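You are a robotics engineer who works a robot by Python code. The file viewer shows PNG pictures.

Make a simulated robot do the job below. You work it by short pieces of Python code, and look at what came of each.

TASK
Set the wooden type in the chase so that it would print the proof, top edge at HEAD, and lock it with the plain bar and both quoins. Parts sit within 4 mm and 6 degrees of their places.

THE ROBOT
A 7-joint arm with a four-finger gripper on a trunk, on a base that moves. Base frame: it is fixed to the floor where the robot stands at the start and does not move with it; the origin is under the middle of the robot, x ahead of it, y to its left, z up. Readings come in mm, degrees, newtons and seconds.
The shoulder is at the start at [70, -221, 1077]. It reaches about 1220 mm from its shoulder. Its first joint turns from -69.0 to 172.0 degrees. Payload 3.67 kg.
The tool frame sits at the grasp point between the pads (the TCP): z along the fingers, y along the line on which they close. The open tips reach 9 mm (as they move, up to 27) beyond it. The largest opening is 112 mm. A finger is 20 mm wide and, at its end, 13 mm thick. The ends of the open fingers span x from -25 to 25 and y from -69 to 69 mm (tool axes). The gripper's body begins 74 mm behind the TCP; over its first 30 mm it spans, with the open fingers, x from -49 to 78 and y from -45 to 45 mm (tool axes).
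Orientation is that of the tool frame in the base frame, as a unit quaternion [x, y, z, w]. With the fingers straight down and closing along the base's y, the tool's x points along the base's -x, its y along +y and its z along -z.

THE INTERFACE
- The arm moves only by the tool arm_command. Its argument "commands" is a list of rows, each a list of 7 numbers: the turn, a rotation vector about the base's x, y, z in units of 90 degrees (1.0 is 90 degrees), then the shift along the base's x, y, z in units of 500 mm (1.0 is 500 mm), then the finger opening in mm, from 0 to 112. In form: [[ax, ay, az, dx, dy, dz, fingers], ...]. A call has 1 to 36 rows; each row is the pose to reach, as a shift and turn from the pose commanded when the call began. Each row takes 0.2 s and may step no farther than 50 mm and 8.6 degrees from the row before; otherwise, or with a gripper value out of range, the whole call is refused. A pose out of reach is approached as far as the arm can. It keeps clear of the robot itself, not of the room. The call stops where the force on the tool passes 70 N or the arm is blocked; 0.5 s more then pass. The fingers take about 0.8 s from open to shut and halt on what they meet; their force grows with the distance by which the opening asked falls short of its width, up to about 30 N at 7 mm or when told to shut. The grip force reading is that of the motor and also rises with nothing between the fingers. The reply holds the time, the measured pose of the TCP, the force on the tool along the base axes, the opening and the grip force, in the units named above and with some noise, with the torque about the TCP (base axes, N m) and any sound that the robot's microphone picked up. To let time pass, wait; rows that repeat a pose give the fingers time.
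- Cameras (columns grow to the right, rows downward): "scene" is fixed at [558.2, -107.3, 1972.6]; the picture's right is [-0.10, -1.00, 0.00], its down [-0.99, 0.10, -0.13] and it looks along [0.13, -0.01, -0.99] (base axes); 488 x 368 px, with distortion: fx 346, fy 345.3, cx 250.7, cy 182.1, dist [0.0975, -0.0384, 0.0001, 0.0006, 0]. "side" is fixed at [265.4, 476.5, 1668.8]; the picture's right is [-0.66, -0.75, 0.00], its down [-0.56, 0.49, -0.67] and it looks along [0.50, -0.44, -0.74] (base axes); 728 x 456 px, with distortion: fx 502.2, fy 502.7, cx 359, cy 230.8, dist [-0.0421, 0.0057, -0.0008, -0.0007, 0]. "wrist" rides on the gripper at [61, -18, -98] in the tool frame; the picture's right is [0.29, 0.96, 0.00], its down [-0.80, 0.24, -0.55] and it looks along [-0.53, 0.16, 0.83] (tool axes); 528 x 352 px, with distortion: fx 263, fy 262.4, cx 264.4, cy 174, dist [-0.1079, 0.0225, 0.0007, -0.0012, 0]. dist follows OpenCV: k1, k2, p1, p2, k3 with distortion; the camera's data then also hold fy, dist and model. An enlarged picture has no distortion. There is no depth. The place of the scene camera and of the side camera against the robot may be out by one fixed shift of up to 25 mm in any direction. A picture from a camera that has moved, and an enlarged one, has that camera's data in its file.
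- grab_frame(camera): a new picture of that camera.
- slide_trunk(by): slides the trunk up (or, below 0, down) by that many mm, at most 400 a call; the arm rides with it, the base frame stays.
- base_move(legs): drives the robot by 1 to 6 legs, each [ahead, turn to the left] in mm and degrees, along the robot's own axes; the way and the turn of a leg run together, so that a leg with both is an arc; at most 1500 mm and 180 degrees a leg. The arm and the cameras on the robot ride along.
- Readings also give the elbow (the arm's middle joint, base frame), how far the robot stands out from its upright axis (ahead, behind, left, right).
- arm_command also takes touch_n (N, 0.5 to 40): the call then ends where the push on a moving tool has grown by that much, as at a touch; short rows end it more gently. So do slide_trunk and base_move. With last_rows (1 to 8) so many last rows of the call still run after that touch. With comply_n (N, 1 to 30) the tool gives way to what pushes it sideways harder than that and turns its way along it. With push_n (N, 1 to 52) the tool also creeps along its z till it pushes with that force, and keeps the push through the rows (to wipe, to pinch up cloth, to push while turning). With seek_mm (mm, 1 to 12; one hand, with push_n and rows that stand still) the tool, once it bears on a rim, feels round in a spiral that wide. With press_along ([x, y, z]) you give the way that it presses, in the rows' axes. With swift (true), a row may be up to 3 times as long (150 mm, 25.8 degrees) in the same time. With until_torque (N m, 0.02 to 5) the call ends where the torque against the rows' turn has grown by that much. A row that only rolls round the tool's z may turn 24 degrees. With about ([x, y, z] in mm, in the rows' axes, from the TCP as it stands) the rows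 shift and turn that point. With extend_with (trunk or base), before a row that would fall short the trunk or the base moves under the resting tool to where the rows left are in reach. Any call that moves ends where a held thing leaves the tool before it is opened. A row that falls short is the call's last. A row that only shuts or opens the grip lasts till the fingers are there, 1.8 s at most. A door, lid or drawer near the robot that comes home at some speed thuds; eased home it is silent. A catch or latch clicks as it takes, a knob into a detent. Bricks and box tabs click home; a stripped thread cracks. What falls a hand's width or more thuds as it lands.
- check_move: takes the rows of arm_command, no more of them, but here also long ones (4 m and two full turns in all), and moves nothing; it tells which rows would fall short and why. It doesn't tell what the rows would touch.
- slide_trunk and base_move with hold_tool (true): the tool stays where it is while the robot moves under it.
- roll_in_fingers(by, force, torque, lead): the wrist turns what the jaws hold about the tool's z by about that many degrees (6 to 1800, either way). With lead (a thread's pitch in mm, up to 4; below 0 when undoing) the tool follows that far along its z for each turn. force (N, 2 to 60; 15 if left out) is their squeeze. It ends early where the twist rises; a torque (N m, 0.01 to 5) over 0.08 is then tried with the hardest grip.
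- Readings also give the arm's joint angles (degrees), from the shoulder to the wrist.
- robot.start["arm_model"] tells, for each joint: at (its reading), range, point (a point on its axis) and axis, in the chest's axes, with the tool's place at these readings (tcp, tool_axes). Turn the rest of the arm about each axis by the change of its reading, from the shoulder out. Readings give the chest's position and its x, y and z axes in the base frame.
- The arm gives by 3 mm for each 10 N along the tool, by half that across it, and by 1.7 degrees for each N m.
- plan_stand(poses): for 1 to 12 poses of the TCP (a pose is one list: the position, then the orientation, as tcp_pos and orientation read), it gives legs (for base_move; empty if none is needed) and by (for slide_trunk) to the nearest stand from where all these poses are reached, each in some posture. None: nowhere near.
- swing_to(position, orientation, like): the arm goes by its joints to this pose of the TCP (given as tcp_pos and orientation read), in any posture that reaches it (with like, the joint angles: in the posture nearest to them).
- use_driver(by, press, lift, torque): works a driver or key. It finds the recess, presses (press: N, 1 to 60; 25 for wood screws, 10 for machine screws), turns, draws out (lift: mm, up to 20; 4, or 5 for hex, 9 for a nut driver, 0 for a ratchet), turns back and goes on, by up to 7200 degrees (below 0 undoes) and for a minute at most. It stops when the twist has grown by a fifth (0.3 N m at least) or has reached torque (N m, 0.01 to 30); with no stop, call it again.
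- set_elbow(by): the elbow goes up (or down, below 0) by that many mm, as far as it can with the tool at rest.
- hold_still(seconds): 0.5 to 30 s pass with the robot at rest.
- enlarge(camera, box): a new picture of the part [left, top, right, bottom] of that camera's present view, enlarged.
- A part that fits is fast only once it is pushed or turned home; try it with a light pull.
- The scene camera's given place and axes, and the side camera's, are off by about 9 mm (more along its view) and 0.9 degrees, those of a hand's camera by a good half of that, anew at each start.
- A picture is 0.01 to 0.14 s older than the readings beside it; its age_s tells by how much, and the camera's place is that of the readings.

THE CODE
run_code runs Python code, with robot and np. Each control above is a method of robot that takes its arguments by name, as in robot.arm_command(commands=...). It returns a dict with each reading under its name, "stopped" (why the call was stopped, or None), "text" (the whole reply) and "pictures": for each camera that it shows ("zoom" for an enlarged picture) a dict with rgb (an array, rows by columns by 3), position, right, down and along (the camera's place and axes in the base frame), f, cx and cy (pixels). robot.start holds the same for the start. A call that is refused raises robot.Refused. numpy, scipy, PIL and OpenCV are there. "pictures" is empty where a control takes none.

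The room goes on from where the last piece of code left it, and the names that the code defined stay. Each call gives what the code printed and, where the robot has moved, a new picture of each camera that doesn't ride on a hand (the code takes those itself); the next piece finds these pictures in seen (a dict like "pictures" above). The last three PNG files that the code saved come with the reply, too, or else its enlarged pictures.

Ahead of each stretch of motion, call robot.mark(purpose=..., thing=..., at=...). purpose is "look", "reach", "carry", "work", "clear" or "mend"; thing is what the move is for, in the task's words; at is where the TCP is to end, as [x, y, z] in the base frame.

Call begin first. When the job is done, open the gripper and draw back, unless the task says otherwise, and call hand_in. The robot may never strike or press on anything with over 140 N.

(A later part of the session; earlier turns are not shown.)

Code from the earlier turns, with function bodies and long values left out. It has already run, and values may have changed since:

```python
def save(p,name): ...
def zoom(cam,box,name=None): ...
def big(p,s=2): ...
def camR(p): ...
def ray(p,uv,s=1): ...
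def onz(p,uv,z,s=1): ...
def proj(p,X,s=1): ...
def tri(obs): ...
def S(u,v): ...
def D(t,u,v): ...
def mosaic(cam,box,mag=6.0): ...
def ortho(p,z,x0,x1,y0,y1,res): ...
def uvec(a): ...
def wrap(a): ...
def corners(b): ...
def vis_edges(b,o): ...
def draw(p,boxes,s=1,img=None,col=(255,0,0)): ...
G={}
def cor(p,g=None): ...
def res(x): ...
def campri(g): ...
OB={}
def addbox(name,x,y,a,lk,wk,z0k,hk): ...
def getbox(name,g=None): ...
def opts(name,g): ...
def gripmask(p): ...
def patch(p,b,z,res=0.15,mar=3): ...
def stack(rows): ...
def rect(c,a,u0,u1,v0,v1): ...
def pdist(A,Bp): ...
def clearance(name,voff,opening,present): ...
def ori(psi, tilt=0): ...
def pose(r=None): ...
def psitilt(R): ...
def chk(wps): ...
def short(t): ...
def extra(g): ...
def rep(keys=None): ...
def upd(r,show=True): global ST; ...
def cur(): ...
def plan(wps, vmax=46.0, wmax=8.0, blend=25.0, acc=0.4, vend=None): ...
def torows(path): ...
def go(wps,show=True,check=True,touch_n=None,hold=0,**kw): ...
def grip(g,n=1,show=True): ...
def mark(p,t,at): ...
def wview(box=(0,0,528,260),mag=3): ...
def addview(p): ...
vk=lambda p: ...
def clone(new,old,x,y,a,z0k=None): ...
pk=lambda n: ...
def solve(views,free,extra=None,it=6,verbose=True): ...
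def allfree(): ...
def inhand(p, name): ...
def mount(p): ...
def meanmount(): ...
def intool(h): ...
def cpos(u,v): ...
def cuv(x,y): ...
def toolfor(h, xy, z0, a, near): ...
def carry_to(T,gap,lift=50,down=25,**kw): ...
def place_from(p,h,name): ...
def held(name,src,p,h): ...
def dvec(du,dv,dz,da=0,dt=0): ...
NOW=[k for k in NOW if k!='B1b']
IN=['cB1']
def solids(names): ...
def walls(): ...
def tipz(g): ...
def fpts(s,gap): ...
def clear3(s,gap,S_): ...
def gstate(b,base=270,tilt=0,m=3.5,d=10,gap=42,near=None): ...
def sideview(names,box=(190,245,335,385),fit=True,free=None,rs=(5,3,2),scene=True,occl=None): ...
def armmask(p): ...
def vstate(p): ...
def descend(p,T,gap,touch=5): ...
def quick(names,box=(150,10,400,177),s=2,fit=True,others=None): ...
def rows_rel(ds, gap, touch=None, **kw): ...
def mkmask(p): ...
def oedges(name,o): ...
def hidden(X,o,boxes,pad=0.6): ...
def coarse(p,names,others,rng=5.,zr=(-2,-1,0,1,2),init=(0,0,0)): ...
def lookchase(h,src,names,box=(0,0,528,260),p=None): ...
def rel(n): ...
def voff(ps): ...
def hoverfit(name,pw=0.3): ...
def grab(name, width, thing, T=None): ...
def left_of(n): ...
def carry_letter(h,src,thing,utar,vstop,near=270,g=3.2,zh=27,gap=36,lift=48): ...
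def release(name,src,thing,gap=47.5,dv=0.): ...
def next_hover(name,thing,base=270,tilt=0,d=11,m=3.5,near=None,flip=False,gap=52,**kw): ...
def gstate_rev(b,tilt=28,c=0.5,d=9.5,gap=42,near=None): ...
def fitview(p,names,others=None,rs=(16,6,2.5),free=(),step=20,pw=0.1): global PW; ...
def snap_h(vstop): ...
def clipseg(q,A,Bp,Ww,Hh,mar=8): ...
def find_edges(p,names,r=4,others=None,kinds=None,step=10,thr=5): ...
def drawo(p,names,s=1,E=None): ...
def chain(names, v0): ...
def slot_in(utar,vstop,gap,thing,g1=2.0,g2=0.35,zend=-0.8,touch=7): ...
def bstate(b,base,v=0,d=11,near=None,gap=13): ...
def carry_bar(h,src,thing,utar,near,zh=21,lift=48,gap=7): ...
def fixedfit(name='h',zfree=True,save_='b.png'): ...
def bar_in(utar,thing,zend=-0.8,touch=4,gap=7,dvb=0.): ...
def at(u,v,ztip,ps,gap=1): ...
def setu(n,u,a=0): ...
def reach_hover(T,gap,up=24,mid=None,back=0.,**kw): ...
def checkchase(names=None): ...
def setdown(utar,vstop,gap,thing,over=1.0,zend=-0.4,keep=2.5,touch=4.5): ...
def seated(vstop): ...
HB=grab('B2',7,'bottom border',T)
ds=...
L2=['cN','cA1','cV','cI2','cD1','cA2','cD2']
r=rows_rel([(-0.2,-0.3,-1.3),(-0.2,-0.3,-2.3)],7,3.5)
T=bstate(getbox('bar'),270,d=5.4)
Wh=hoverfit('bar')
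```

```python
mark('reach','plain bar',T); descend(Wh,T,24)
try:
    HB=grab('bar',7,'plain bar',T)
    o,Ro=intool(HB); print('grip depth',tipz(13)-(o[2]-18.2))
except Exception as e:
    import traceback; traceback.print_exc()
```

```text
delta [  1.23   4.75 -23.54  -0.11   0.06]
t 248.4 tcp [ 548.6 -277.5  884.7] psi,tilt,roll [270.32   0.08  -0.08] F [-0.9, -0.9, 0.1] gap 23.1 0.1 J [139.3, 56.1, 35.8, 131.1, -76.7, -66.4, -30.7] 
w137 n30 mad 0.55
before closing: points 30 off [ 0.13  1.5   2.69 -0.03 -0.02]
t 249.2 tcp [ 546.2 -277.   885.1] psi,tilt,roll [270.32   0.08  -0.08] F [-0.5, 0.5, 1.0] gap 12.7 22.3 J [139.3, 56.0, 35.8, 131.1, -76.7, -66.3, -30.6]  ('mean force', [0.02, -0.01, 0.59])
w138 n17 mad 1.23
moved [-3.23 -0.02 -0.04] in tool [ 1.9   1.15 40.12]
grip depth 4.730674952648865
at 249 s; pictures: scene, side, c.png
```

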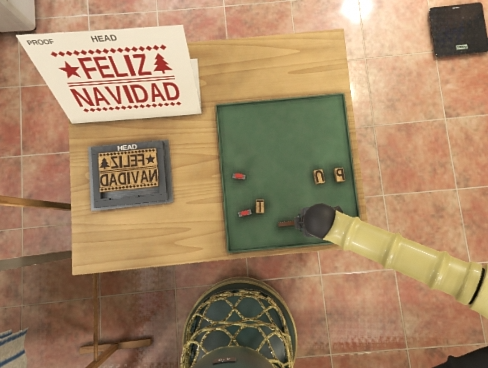

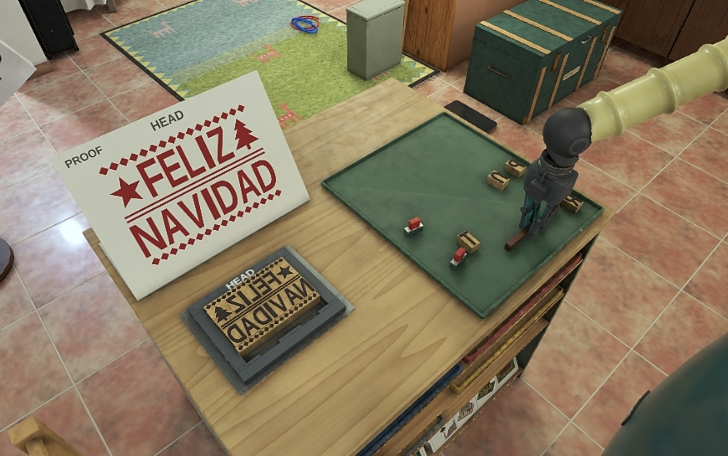

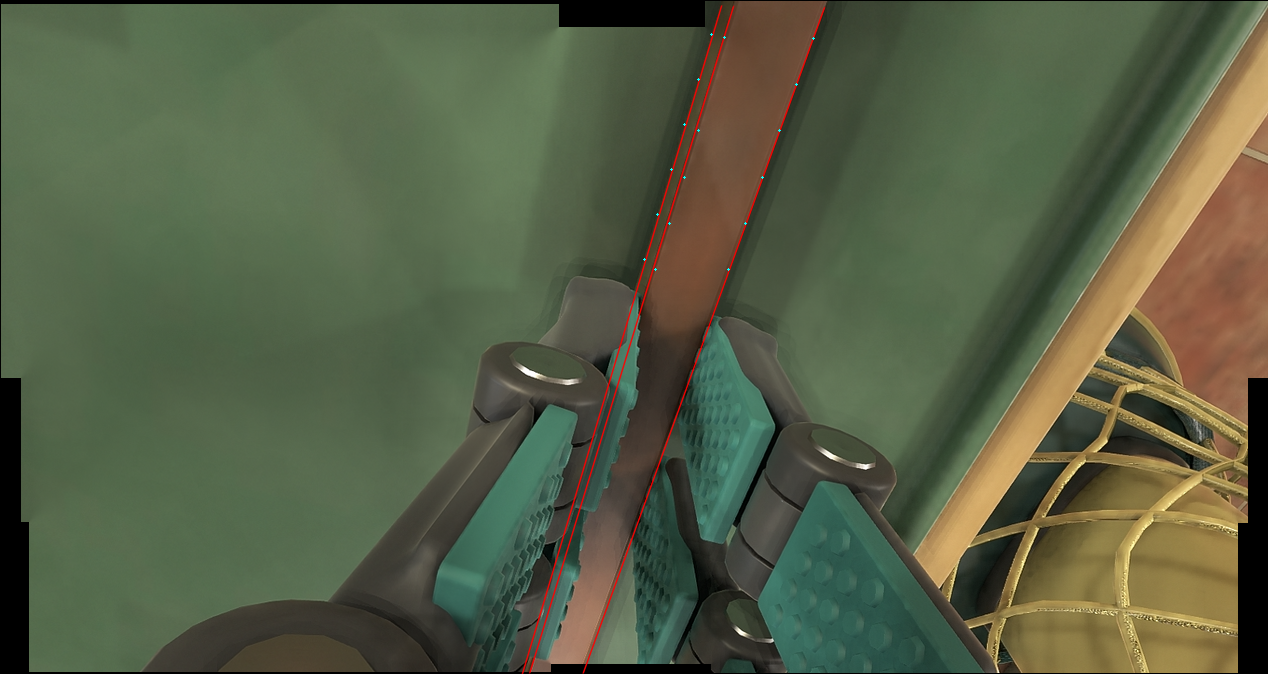

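```python
Tb,ro=toolfor(HB,cpos(-60.0,2.0),G['zin']+20,G['C','a'],270); Tb=Tb-voff(Tb[3]); print(Tb,ro)
mark('carry','plain bar',Tb); carry_to(Tb,7,lift=58,down=22)
Wc=lookchase(HB,'bar',['C']+IN); vs=fixedfit()
```

```text
[693.27 271.55 903.51 270.58  -0.03] 0.07344162975913392
t 253.1 tcp [696.3 272.4 905. ] psi,tilt,roll [270.49   0.16   0.32] F [0.3, -0.4, 0.0] gap 12.7 22.9 J [118.6, -5.3, 59.7, 82.7, -53.7, -65.4, -18.6] 
w139 n93 mad 0.26
coarse [ 0.83  1.5   1.   -1.  ] view off [-0.01  0.07  0.08  3.25  2.04 -0.43]
wrist: h u -58.41 v 0.89 (right -89.09 left 90.87) a -0.08 z 20.89 tilt [-0.18  0.15]
si140 n35 mad 0.13
fixed: h u -64.17 v 3.91 (right -86.07 left 93.89) a -0.50 z 30.84
at 253 s; pictures: scene, side, a.png, b.png
```

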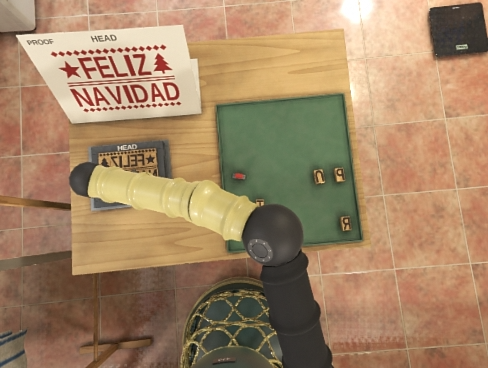

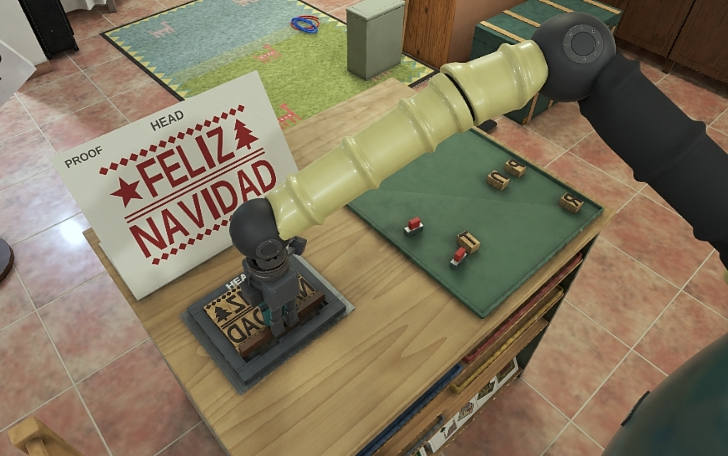

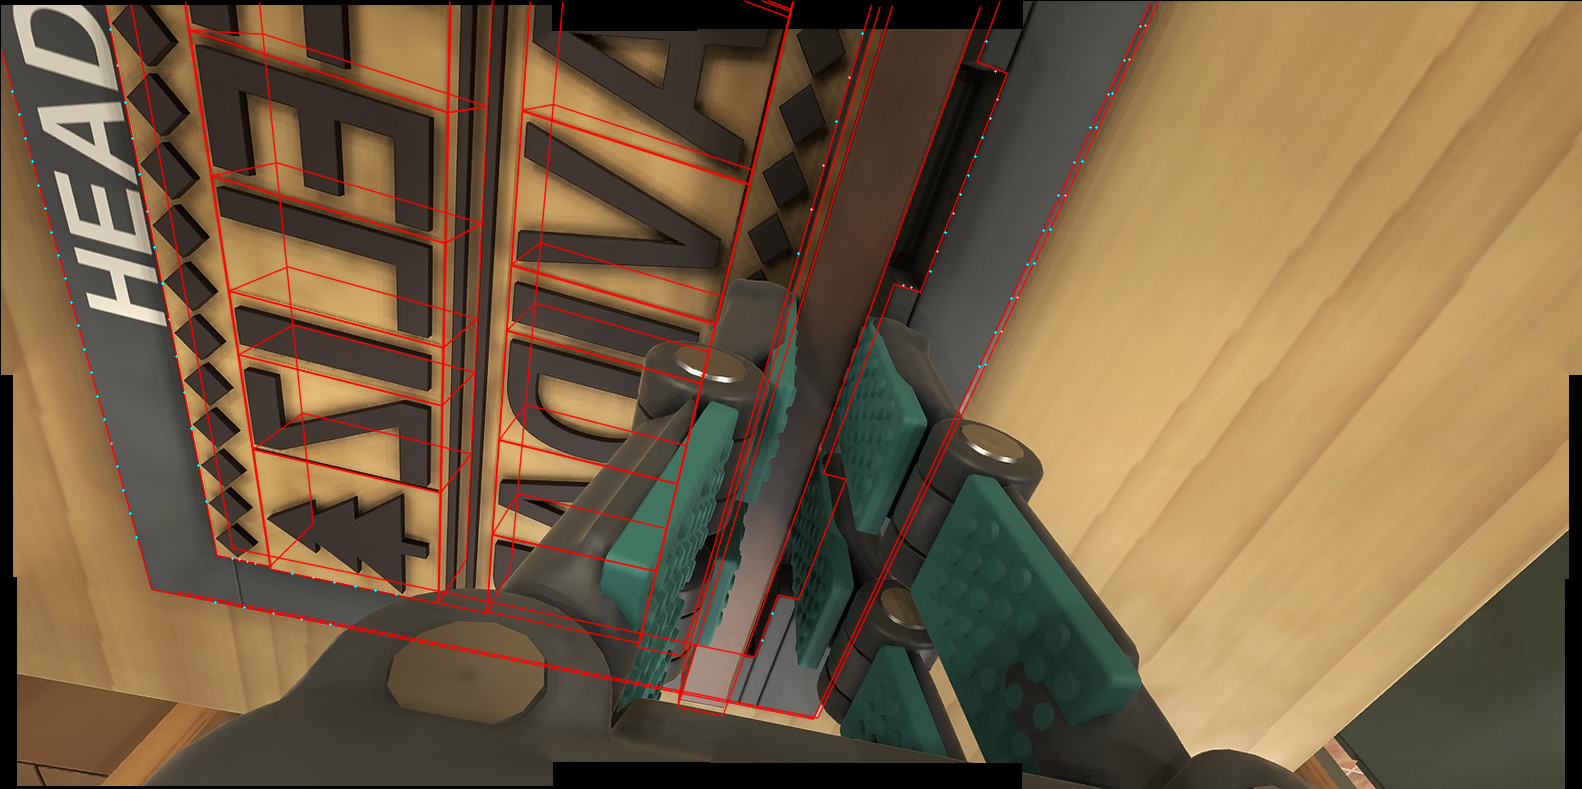

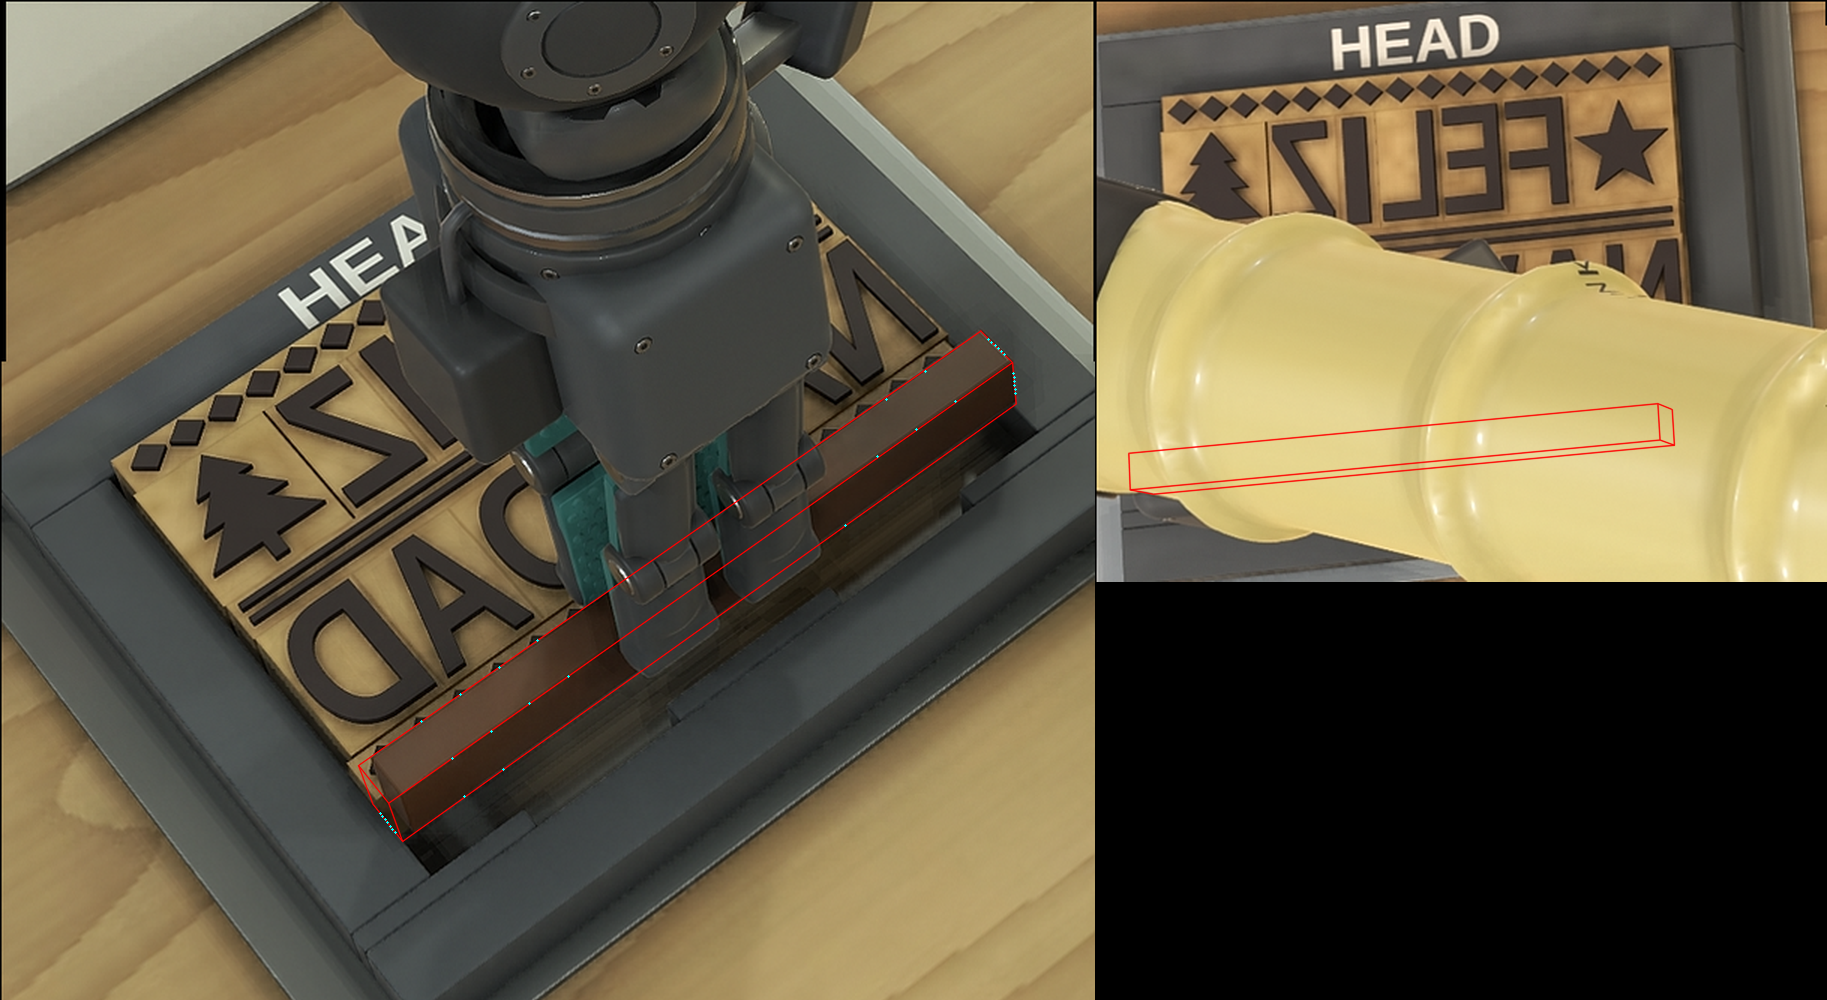

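```python
Wc=lookchase(HB,'bar',['C']+IN,p=Wc); print(OB['h'],OB['bar'])
kw_=OB['bar']['k'][4]; G[kw_]=177.; G['h','y']-=1.5
vs=sideview(['h'],free=pk('h')+[kw_],rs=(5,3,2),occl=IN,scene=False); print(rel('h'),G[kw_])
save(drawo(vs[0],['h'],2,vs[0]['E'])[350:1250,400:],'b.png')
```

```text
w139 n93 mad 0.26
coarse [ 0.83  1.5   1.   -1.  ] view off [-0.01  0.07  0.08  3.25  2.04 -0.43]
wrist: h u -58.41 v 0.89 (right -89.09 left 90.87) a -0.08 z 20.89 tilt [-0.18  0.15]
{'kind': 'box', 'k': [('h', 'x'), ('h', 'y'), ('h', 'a'), ('l', 'bar'), ('w', 'bar'), ('h', 'z'), 'Hbar']} {'kind': 'box', 'k': [('bar', 'x'), ('bar', 'y'), ('bar', 'a'), ('l', 'bar'), ('w', 'bar'), 'ztray', 'Hbar']}
si142 n36 mad 0.24
h u -58.64 v -0.57 (right -90.00 left 88.87) a -0.45 z 20.89 178.87585624826252
at 253 s; pictures: a.png, b.png
```

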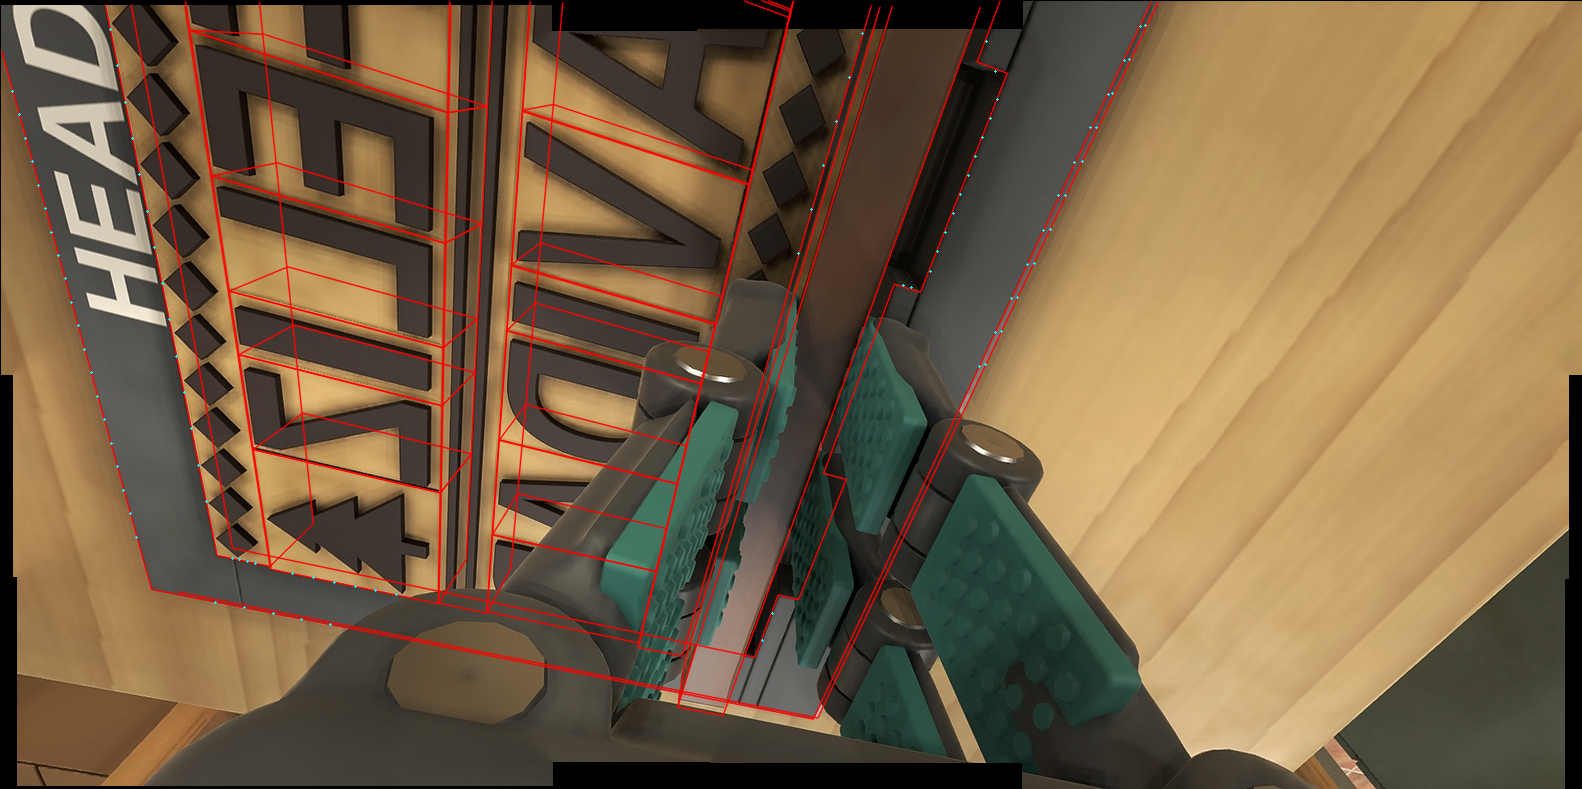

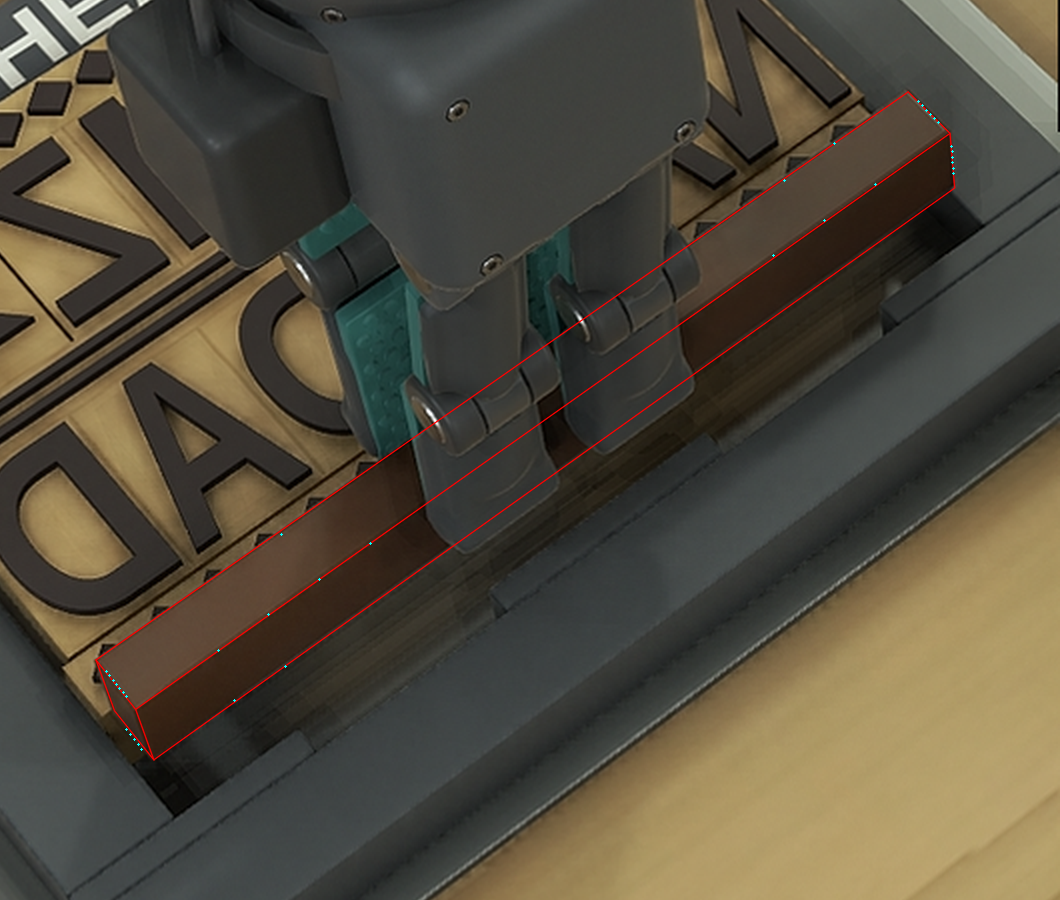

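```python
ds=[(-0.7,0.4,-2,0.2),(-0.8,0.5,-5,0.2),(-0.8,0.5,-7.5,0.2),(-0.2,0.5,-9,0.2),(1.0,0.5,-9.3,0.2),(2.0,0.5,-9.3,0.2),(2.8,0.5,-9.3,0.2),(3.5,0.5,-9.3,0.2)]
mark('carry','plain bar',cur()+dvec(*ds[-1]))
r=rows_rel(ds,7,3.5)
setu('cB2',-43.9)
Wc=lookchase(HB,'bar',['C']+IN); G['h','y']-=1.5
vs=sideview(['h'],free=pk('h'),rs=(5,3,2),occl=IN,scene=False); print(rel('h'))
save(drawo(vs[0],['h'],2,vs[0]['E'])[350:1250,400:],'b.png')
```

```text
t 254.9 tcp [698.7 273.8 893.5] psi,tilt,roll [270.81   0.17   0.49] F [-2.8, 1.3, -1.7] gap 12.7 22.7 J [117.5, -5.4, 59.5, 82.3, -54.3, -65.1, -18.9] 
w143 n81 mad 0.22
coarse [0.9 1.  0.5 0. ] view off [-0.01 -0.02  0.01  2.86  1.86  0.52]
wrist: h u -56.41 v 1.85 (right -87.59 left 91.28) a 0.22 z 10.25 tilt [-0.52  0.14]
si144 n39 mad 0.31
h u -56.69 v 0.21 (right -89.23 left 89.65) a -0.07 z 10.25
at 255 s; pictures: scene, side, a.png, b.png
```

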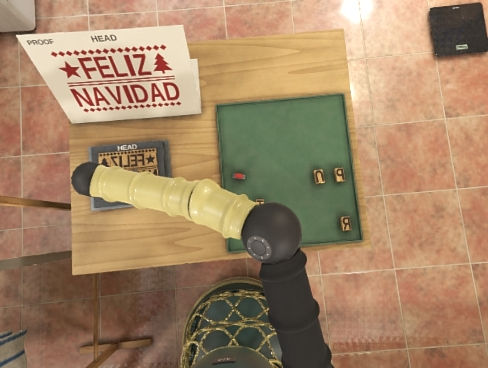

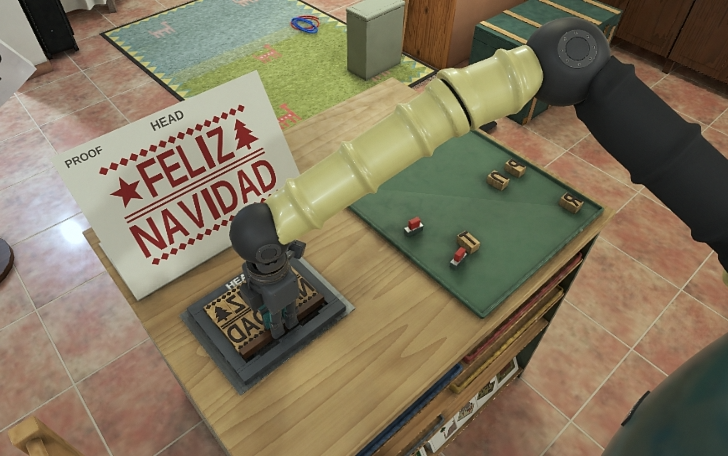

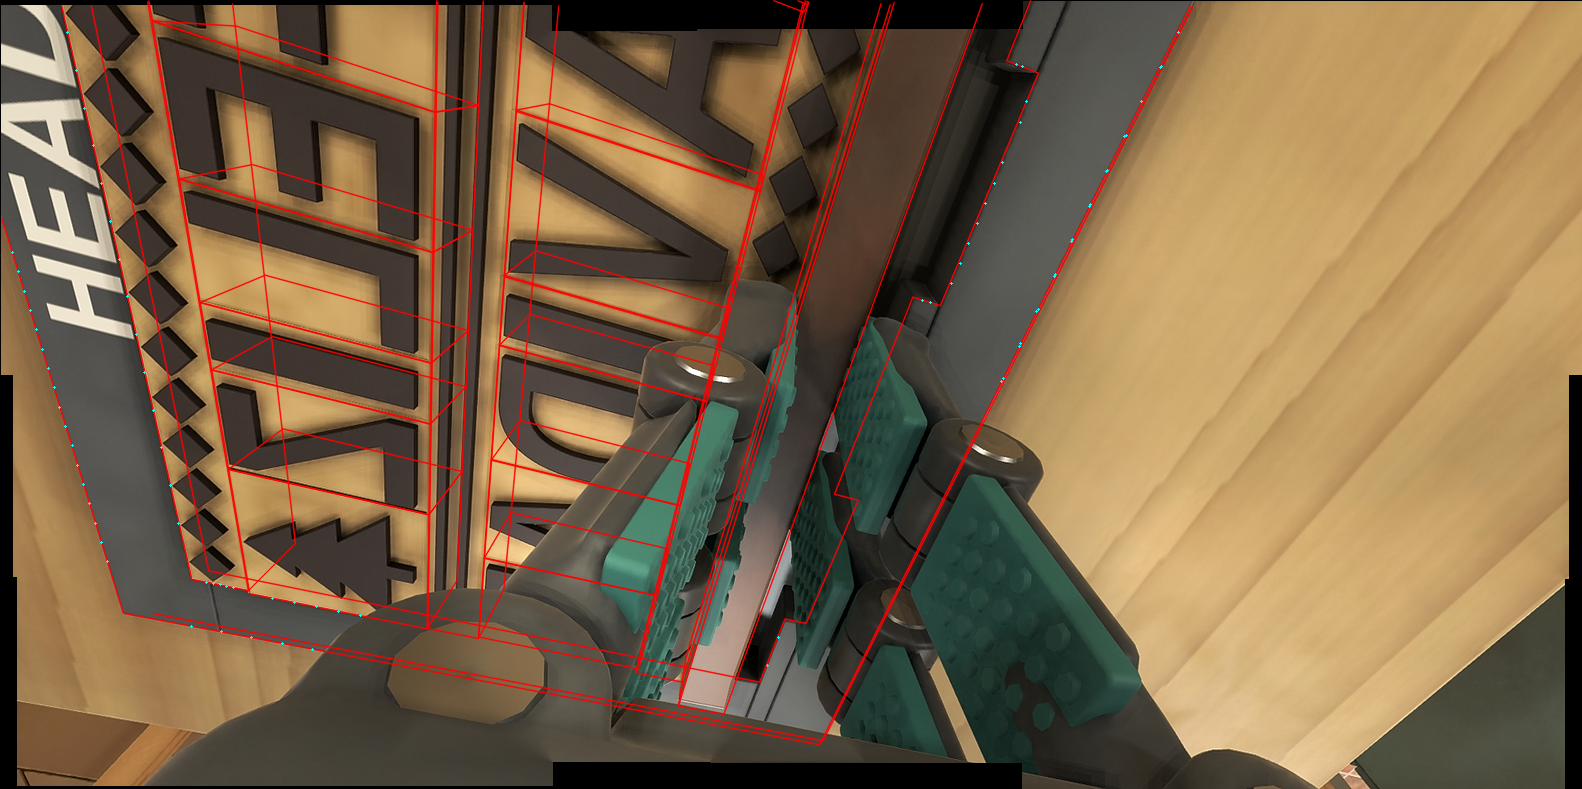

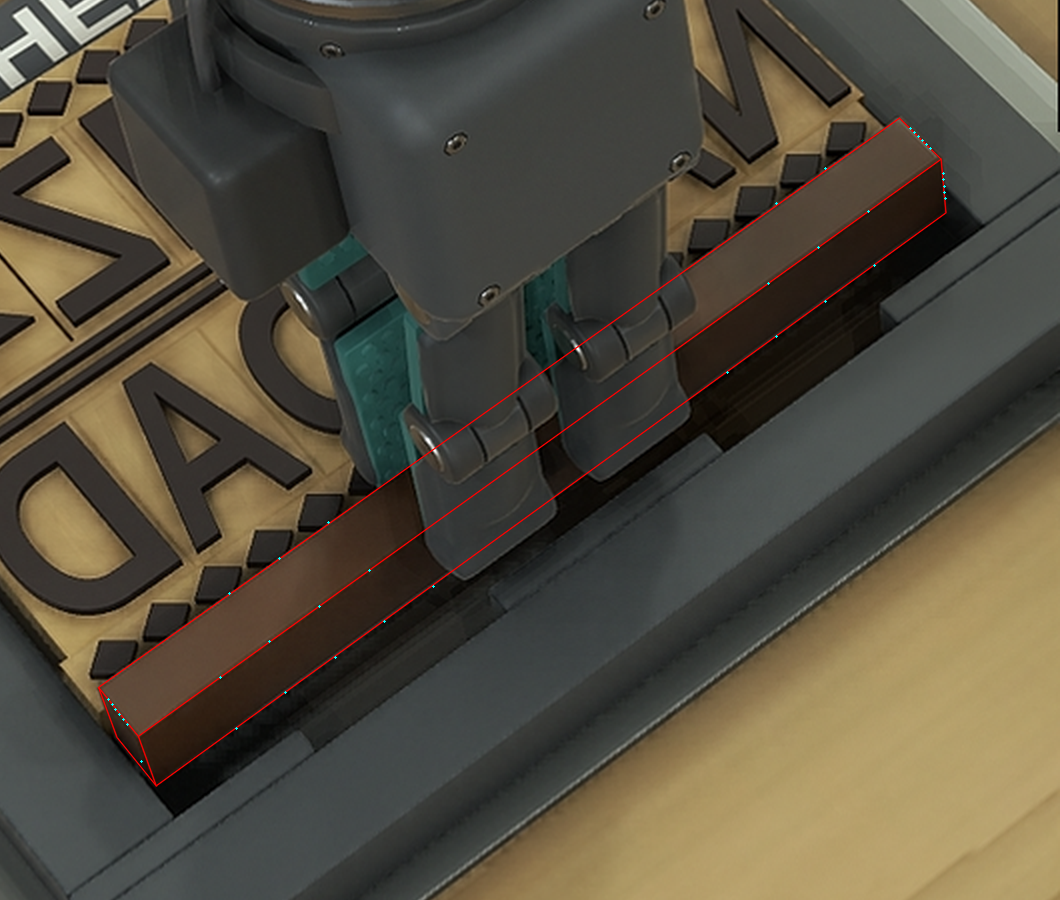

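```python
mark('clear','plain bar',cur()); grip(17)
b=getbox('h'); clone('cbar','bar',b['x'],b['y'],b['a'],'zin'); IN.append('cbar')
vs=sideview(['cbar'],rs=(5,3,2),occl=IN,scene=False); print(rel('cbar'))
save(drawo(vs[0],['cbar'],2,vs[0]['E'])[350:1250,400:],'b.png'); Wc=lookchase(None,'bar',['C']+IN)
```

```text
t 255.4 tcp [699.2 272.4 893. ] psi,tilt,roll [270.89   0.08   0.08] F [0.3, 0.9, 0.0] gap 17.4 0.0 J [117.7, -5.5, 59.4, 82.4, -54.6, -64.9, -18.8]  ('mean force', [-0.73, 0.42, -0.66])
si145 n35 mad 0.34
cbar u -58.30 v 0.13 (right -89.31 left 89.57) a -0.08 z 0.00
w146 n108 mad 0.50
coarse [0.83 1.5  0.   1.  ] view off [0.04 0.14 0.04 3.24 1.77 0.76]
at 255 s; pictures: scene, side, b.png, a.png
```

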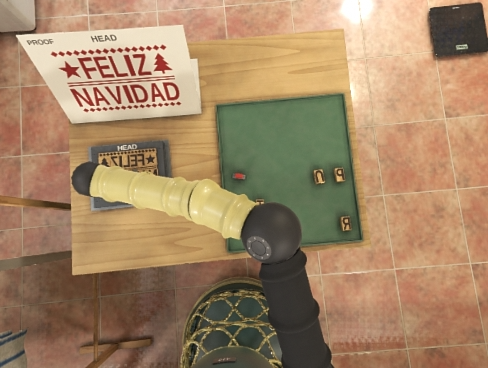

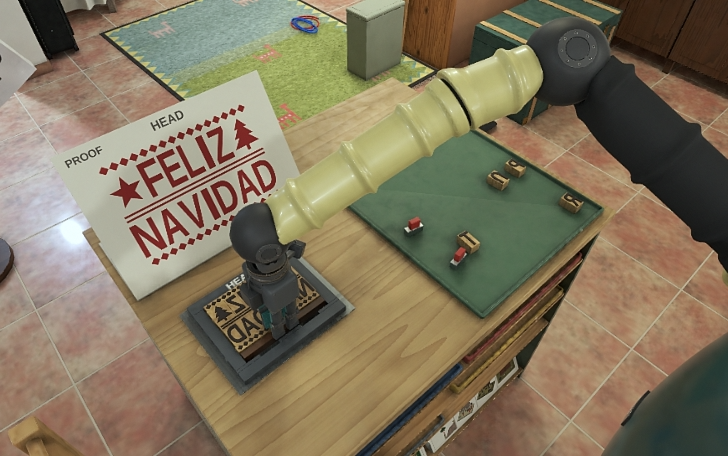

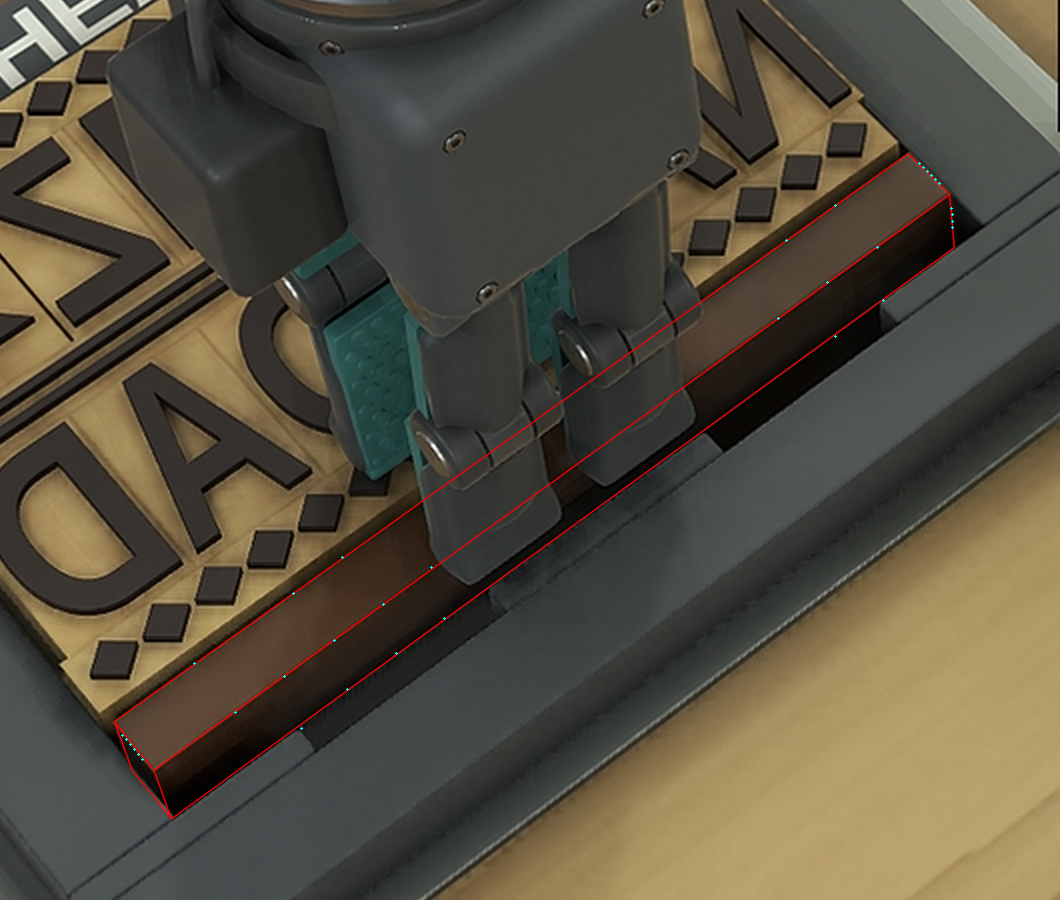

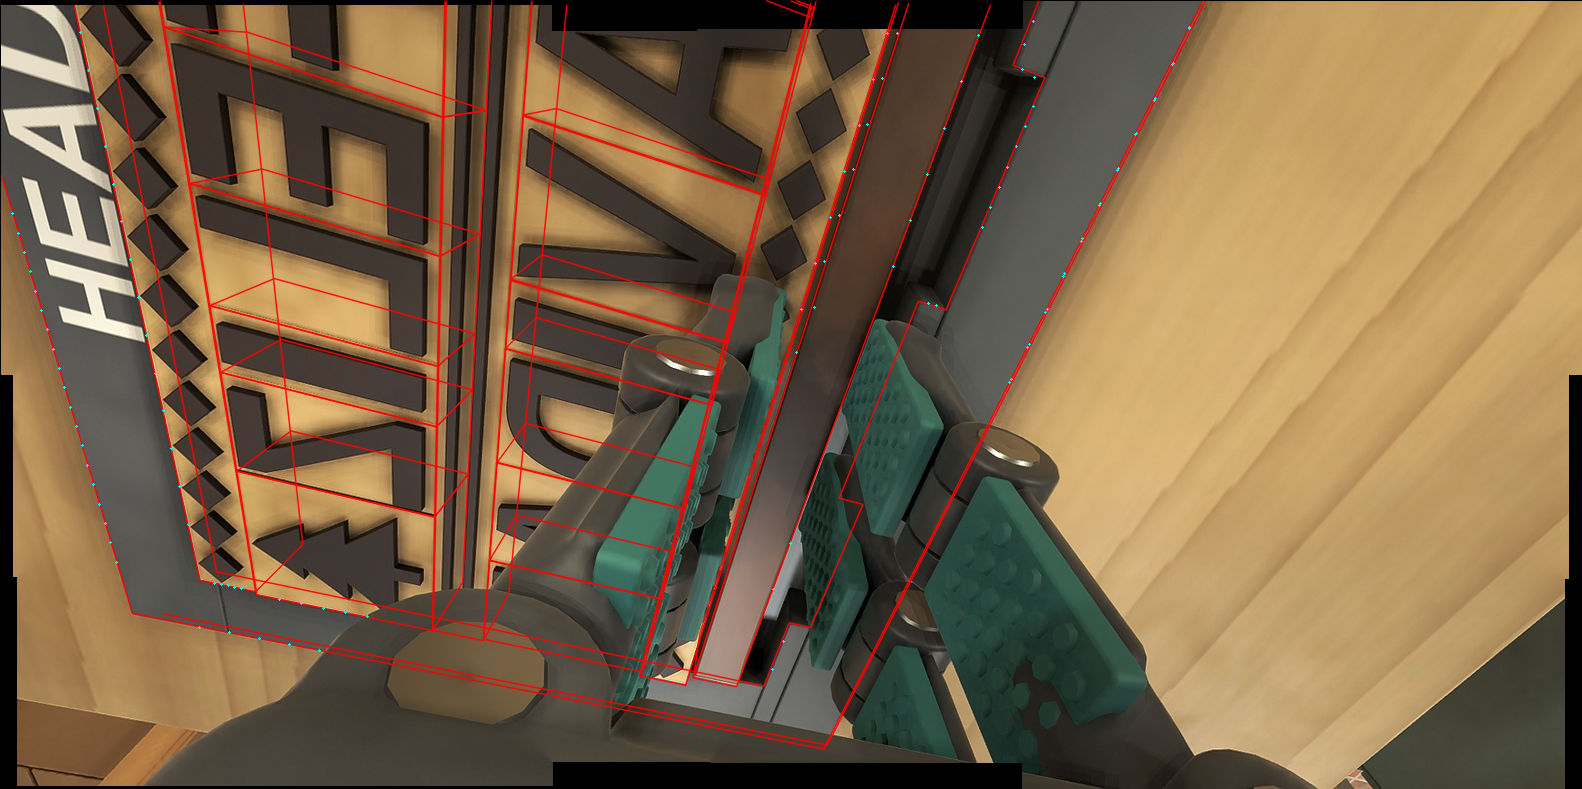

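```python
def qstate(n,tip=24.0):
    b=getbox(n); return bstate(b,270,d=b['z1']-b['z0']-tip,gap=11)
T=qstate('Q1'); print(T,clear3(T,24,solids([k for k in NOW if k!='Q1'])))
mark('reach','quoin',T); reach_hover(T-voff(T[3]),24,up=24); Wh=hoverfit('Q1'); vs=checkchase(['cbar'])
z1=mosaic('wrist',[215,90,305,180],6); save(z1['rgb'],'c.png')
```

```text
[713.91 -79.43 894.93 259.21   0.  ] [('T', 57.6), ('Q2', 80.5)]
t 258.1 tcp [712.5 -80.9 917.6] psi,tilt,roll [259.38  -0.26   0.22] F [1.2, 0.0, 0.8] gap 23.3 0.1 J [127.5, 26.9, 47.7, 105.9, -60.7, -62.5, -20.5] 
w147 n75 mad 0.46
coarse [0.69 1.   0.5  0.  ] view off [0.2  0.29 0.1  1.73 2.3  0.72] points on Q1 11
si148 n55 mad 0.29; sc149 n21 mad 0.34
cbar u -58.35 v -0.08 (right -89.51 left 89.36) a -0.03 z 0.00
at 258 s; pictures: scene, side, a.png, b.png, c.png
```

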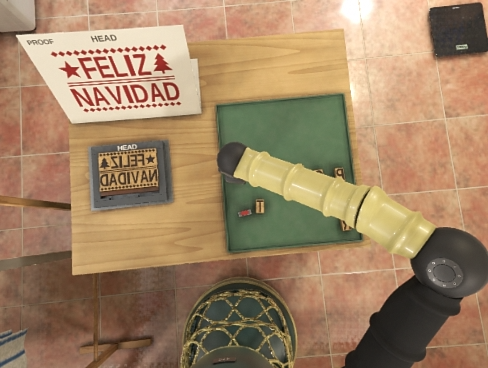

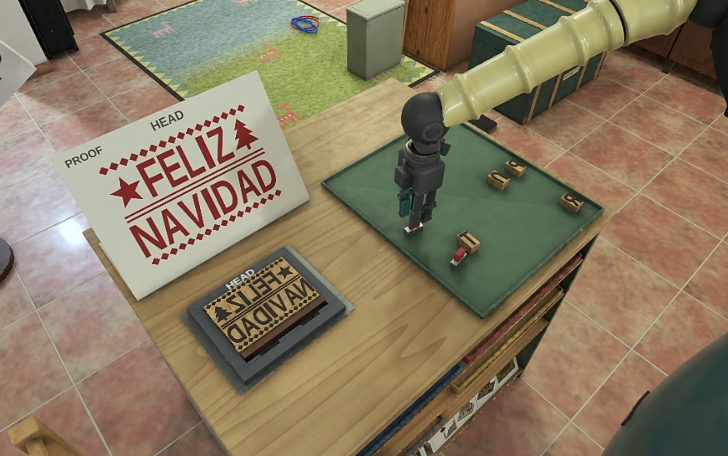

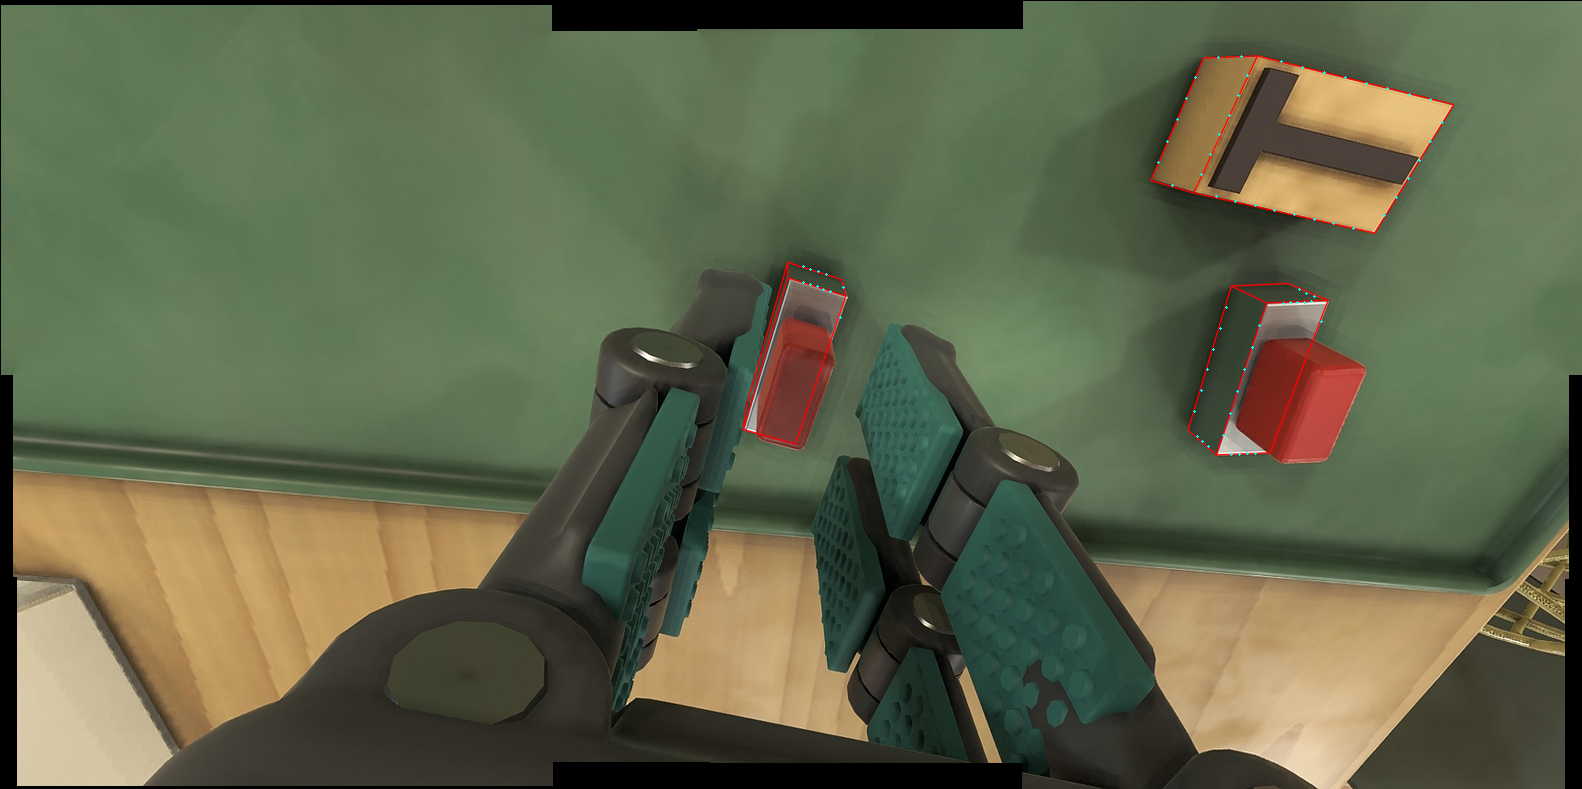

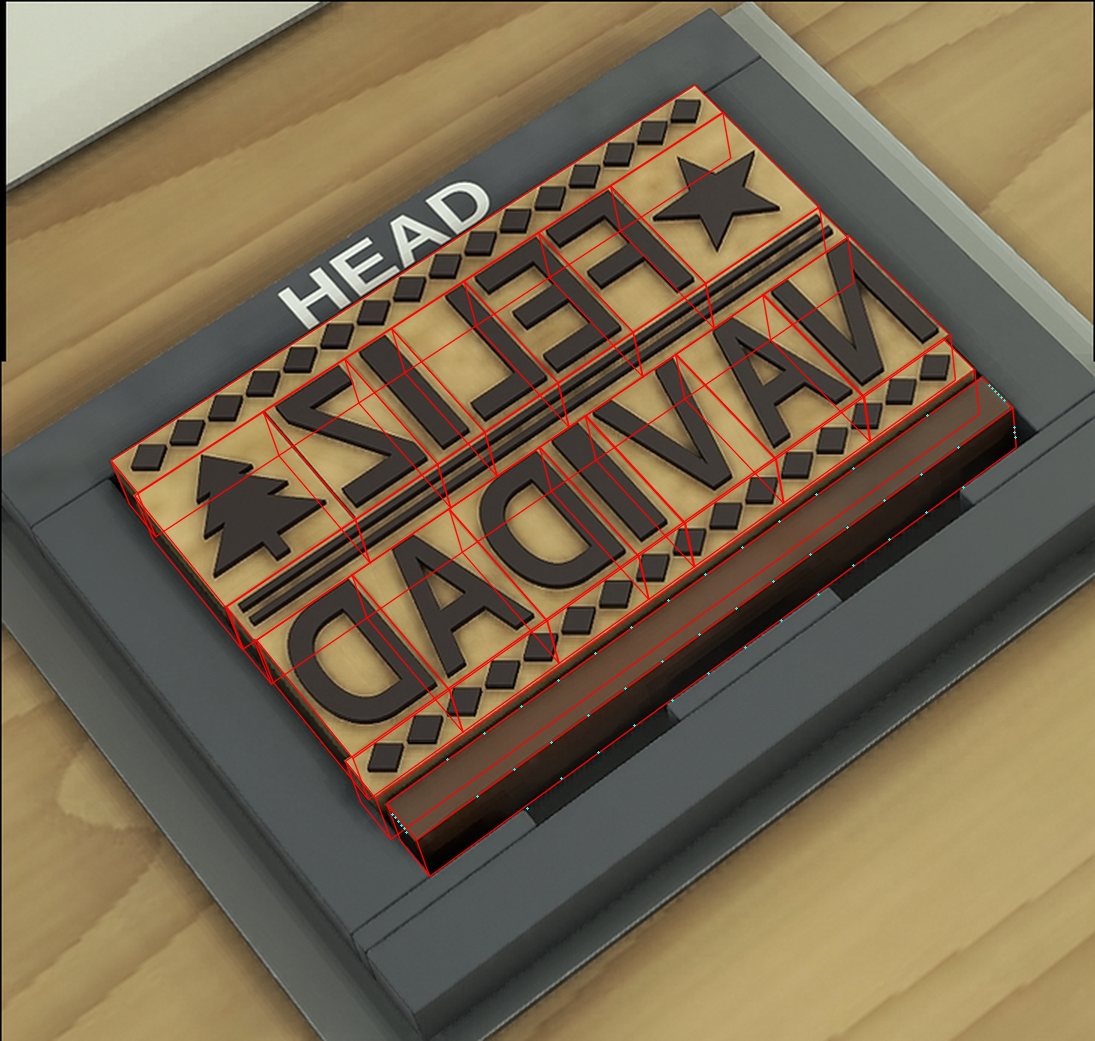

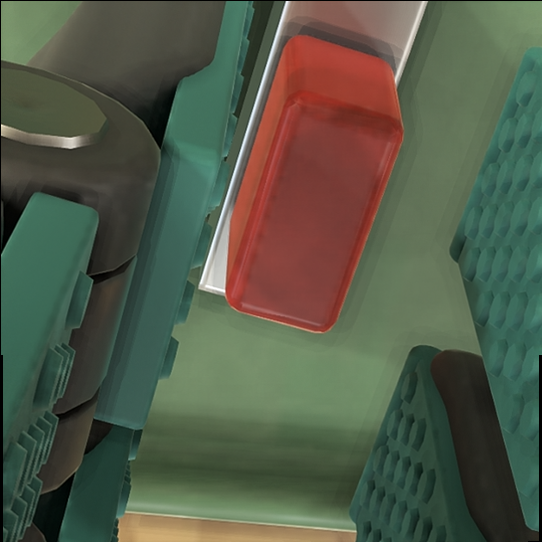

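```python
G['tl']=10.; G['tw']=24.; G['th']=20.; G['tz']=G['ztray']+G['Hq']
for n in ('1','2'):
    OB['knob'+n]={'kind':'box','k':OB['Q'+n]['k'][:3]+['tl','tw','tz','th']}
im=drawo(Wh,['knob1','knob2','Q1','Q2'],3)
print(im.shape); h_,w_=im.shape[:2]; s_=w_/1582
save(np.hstack([im[int(240*s_):int(480*s_),int(710*s_):int(880*s_)],im[int(240*s_):int(480*s_),int(1170*s_):int(1390*s_)]]),'a.png')
print(G['Hq'],G['Ql'],G['Qw'])
```

```text
(2367, 4746, 3)
15.407795893954734 14.10688490952568 39.909974590301324
at 258 s; pictures: a.png
```

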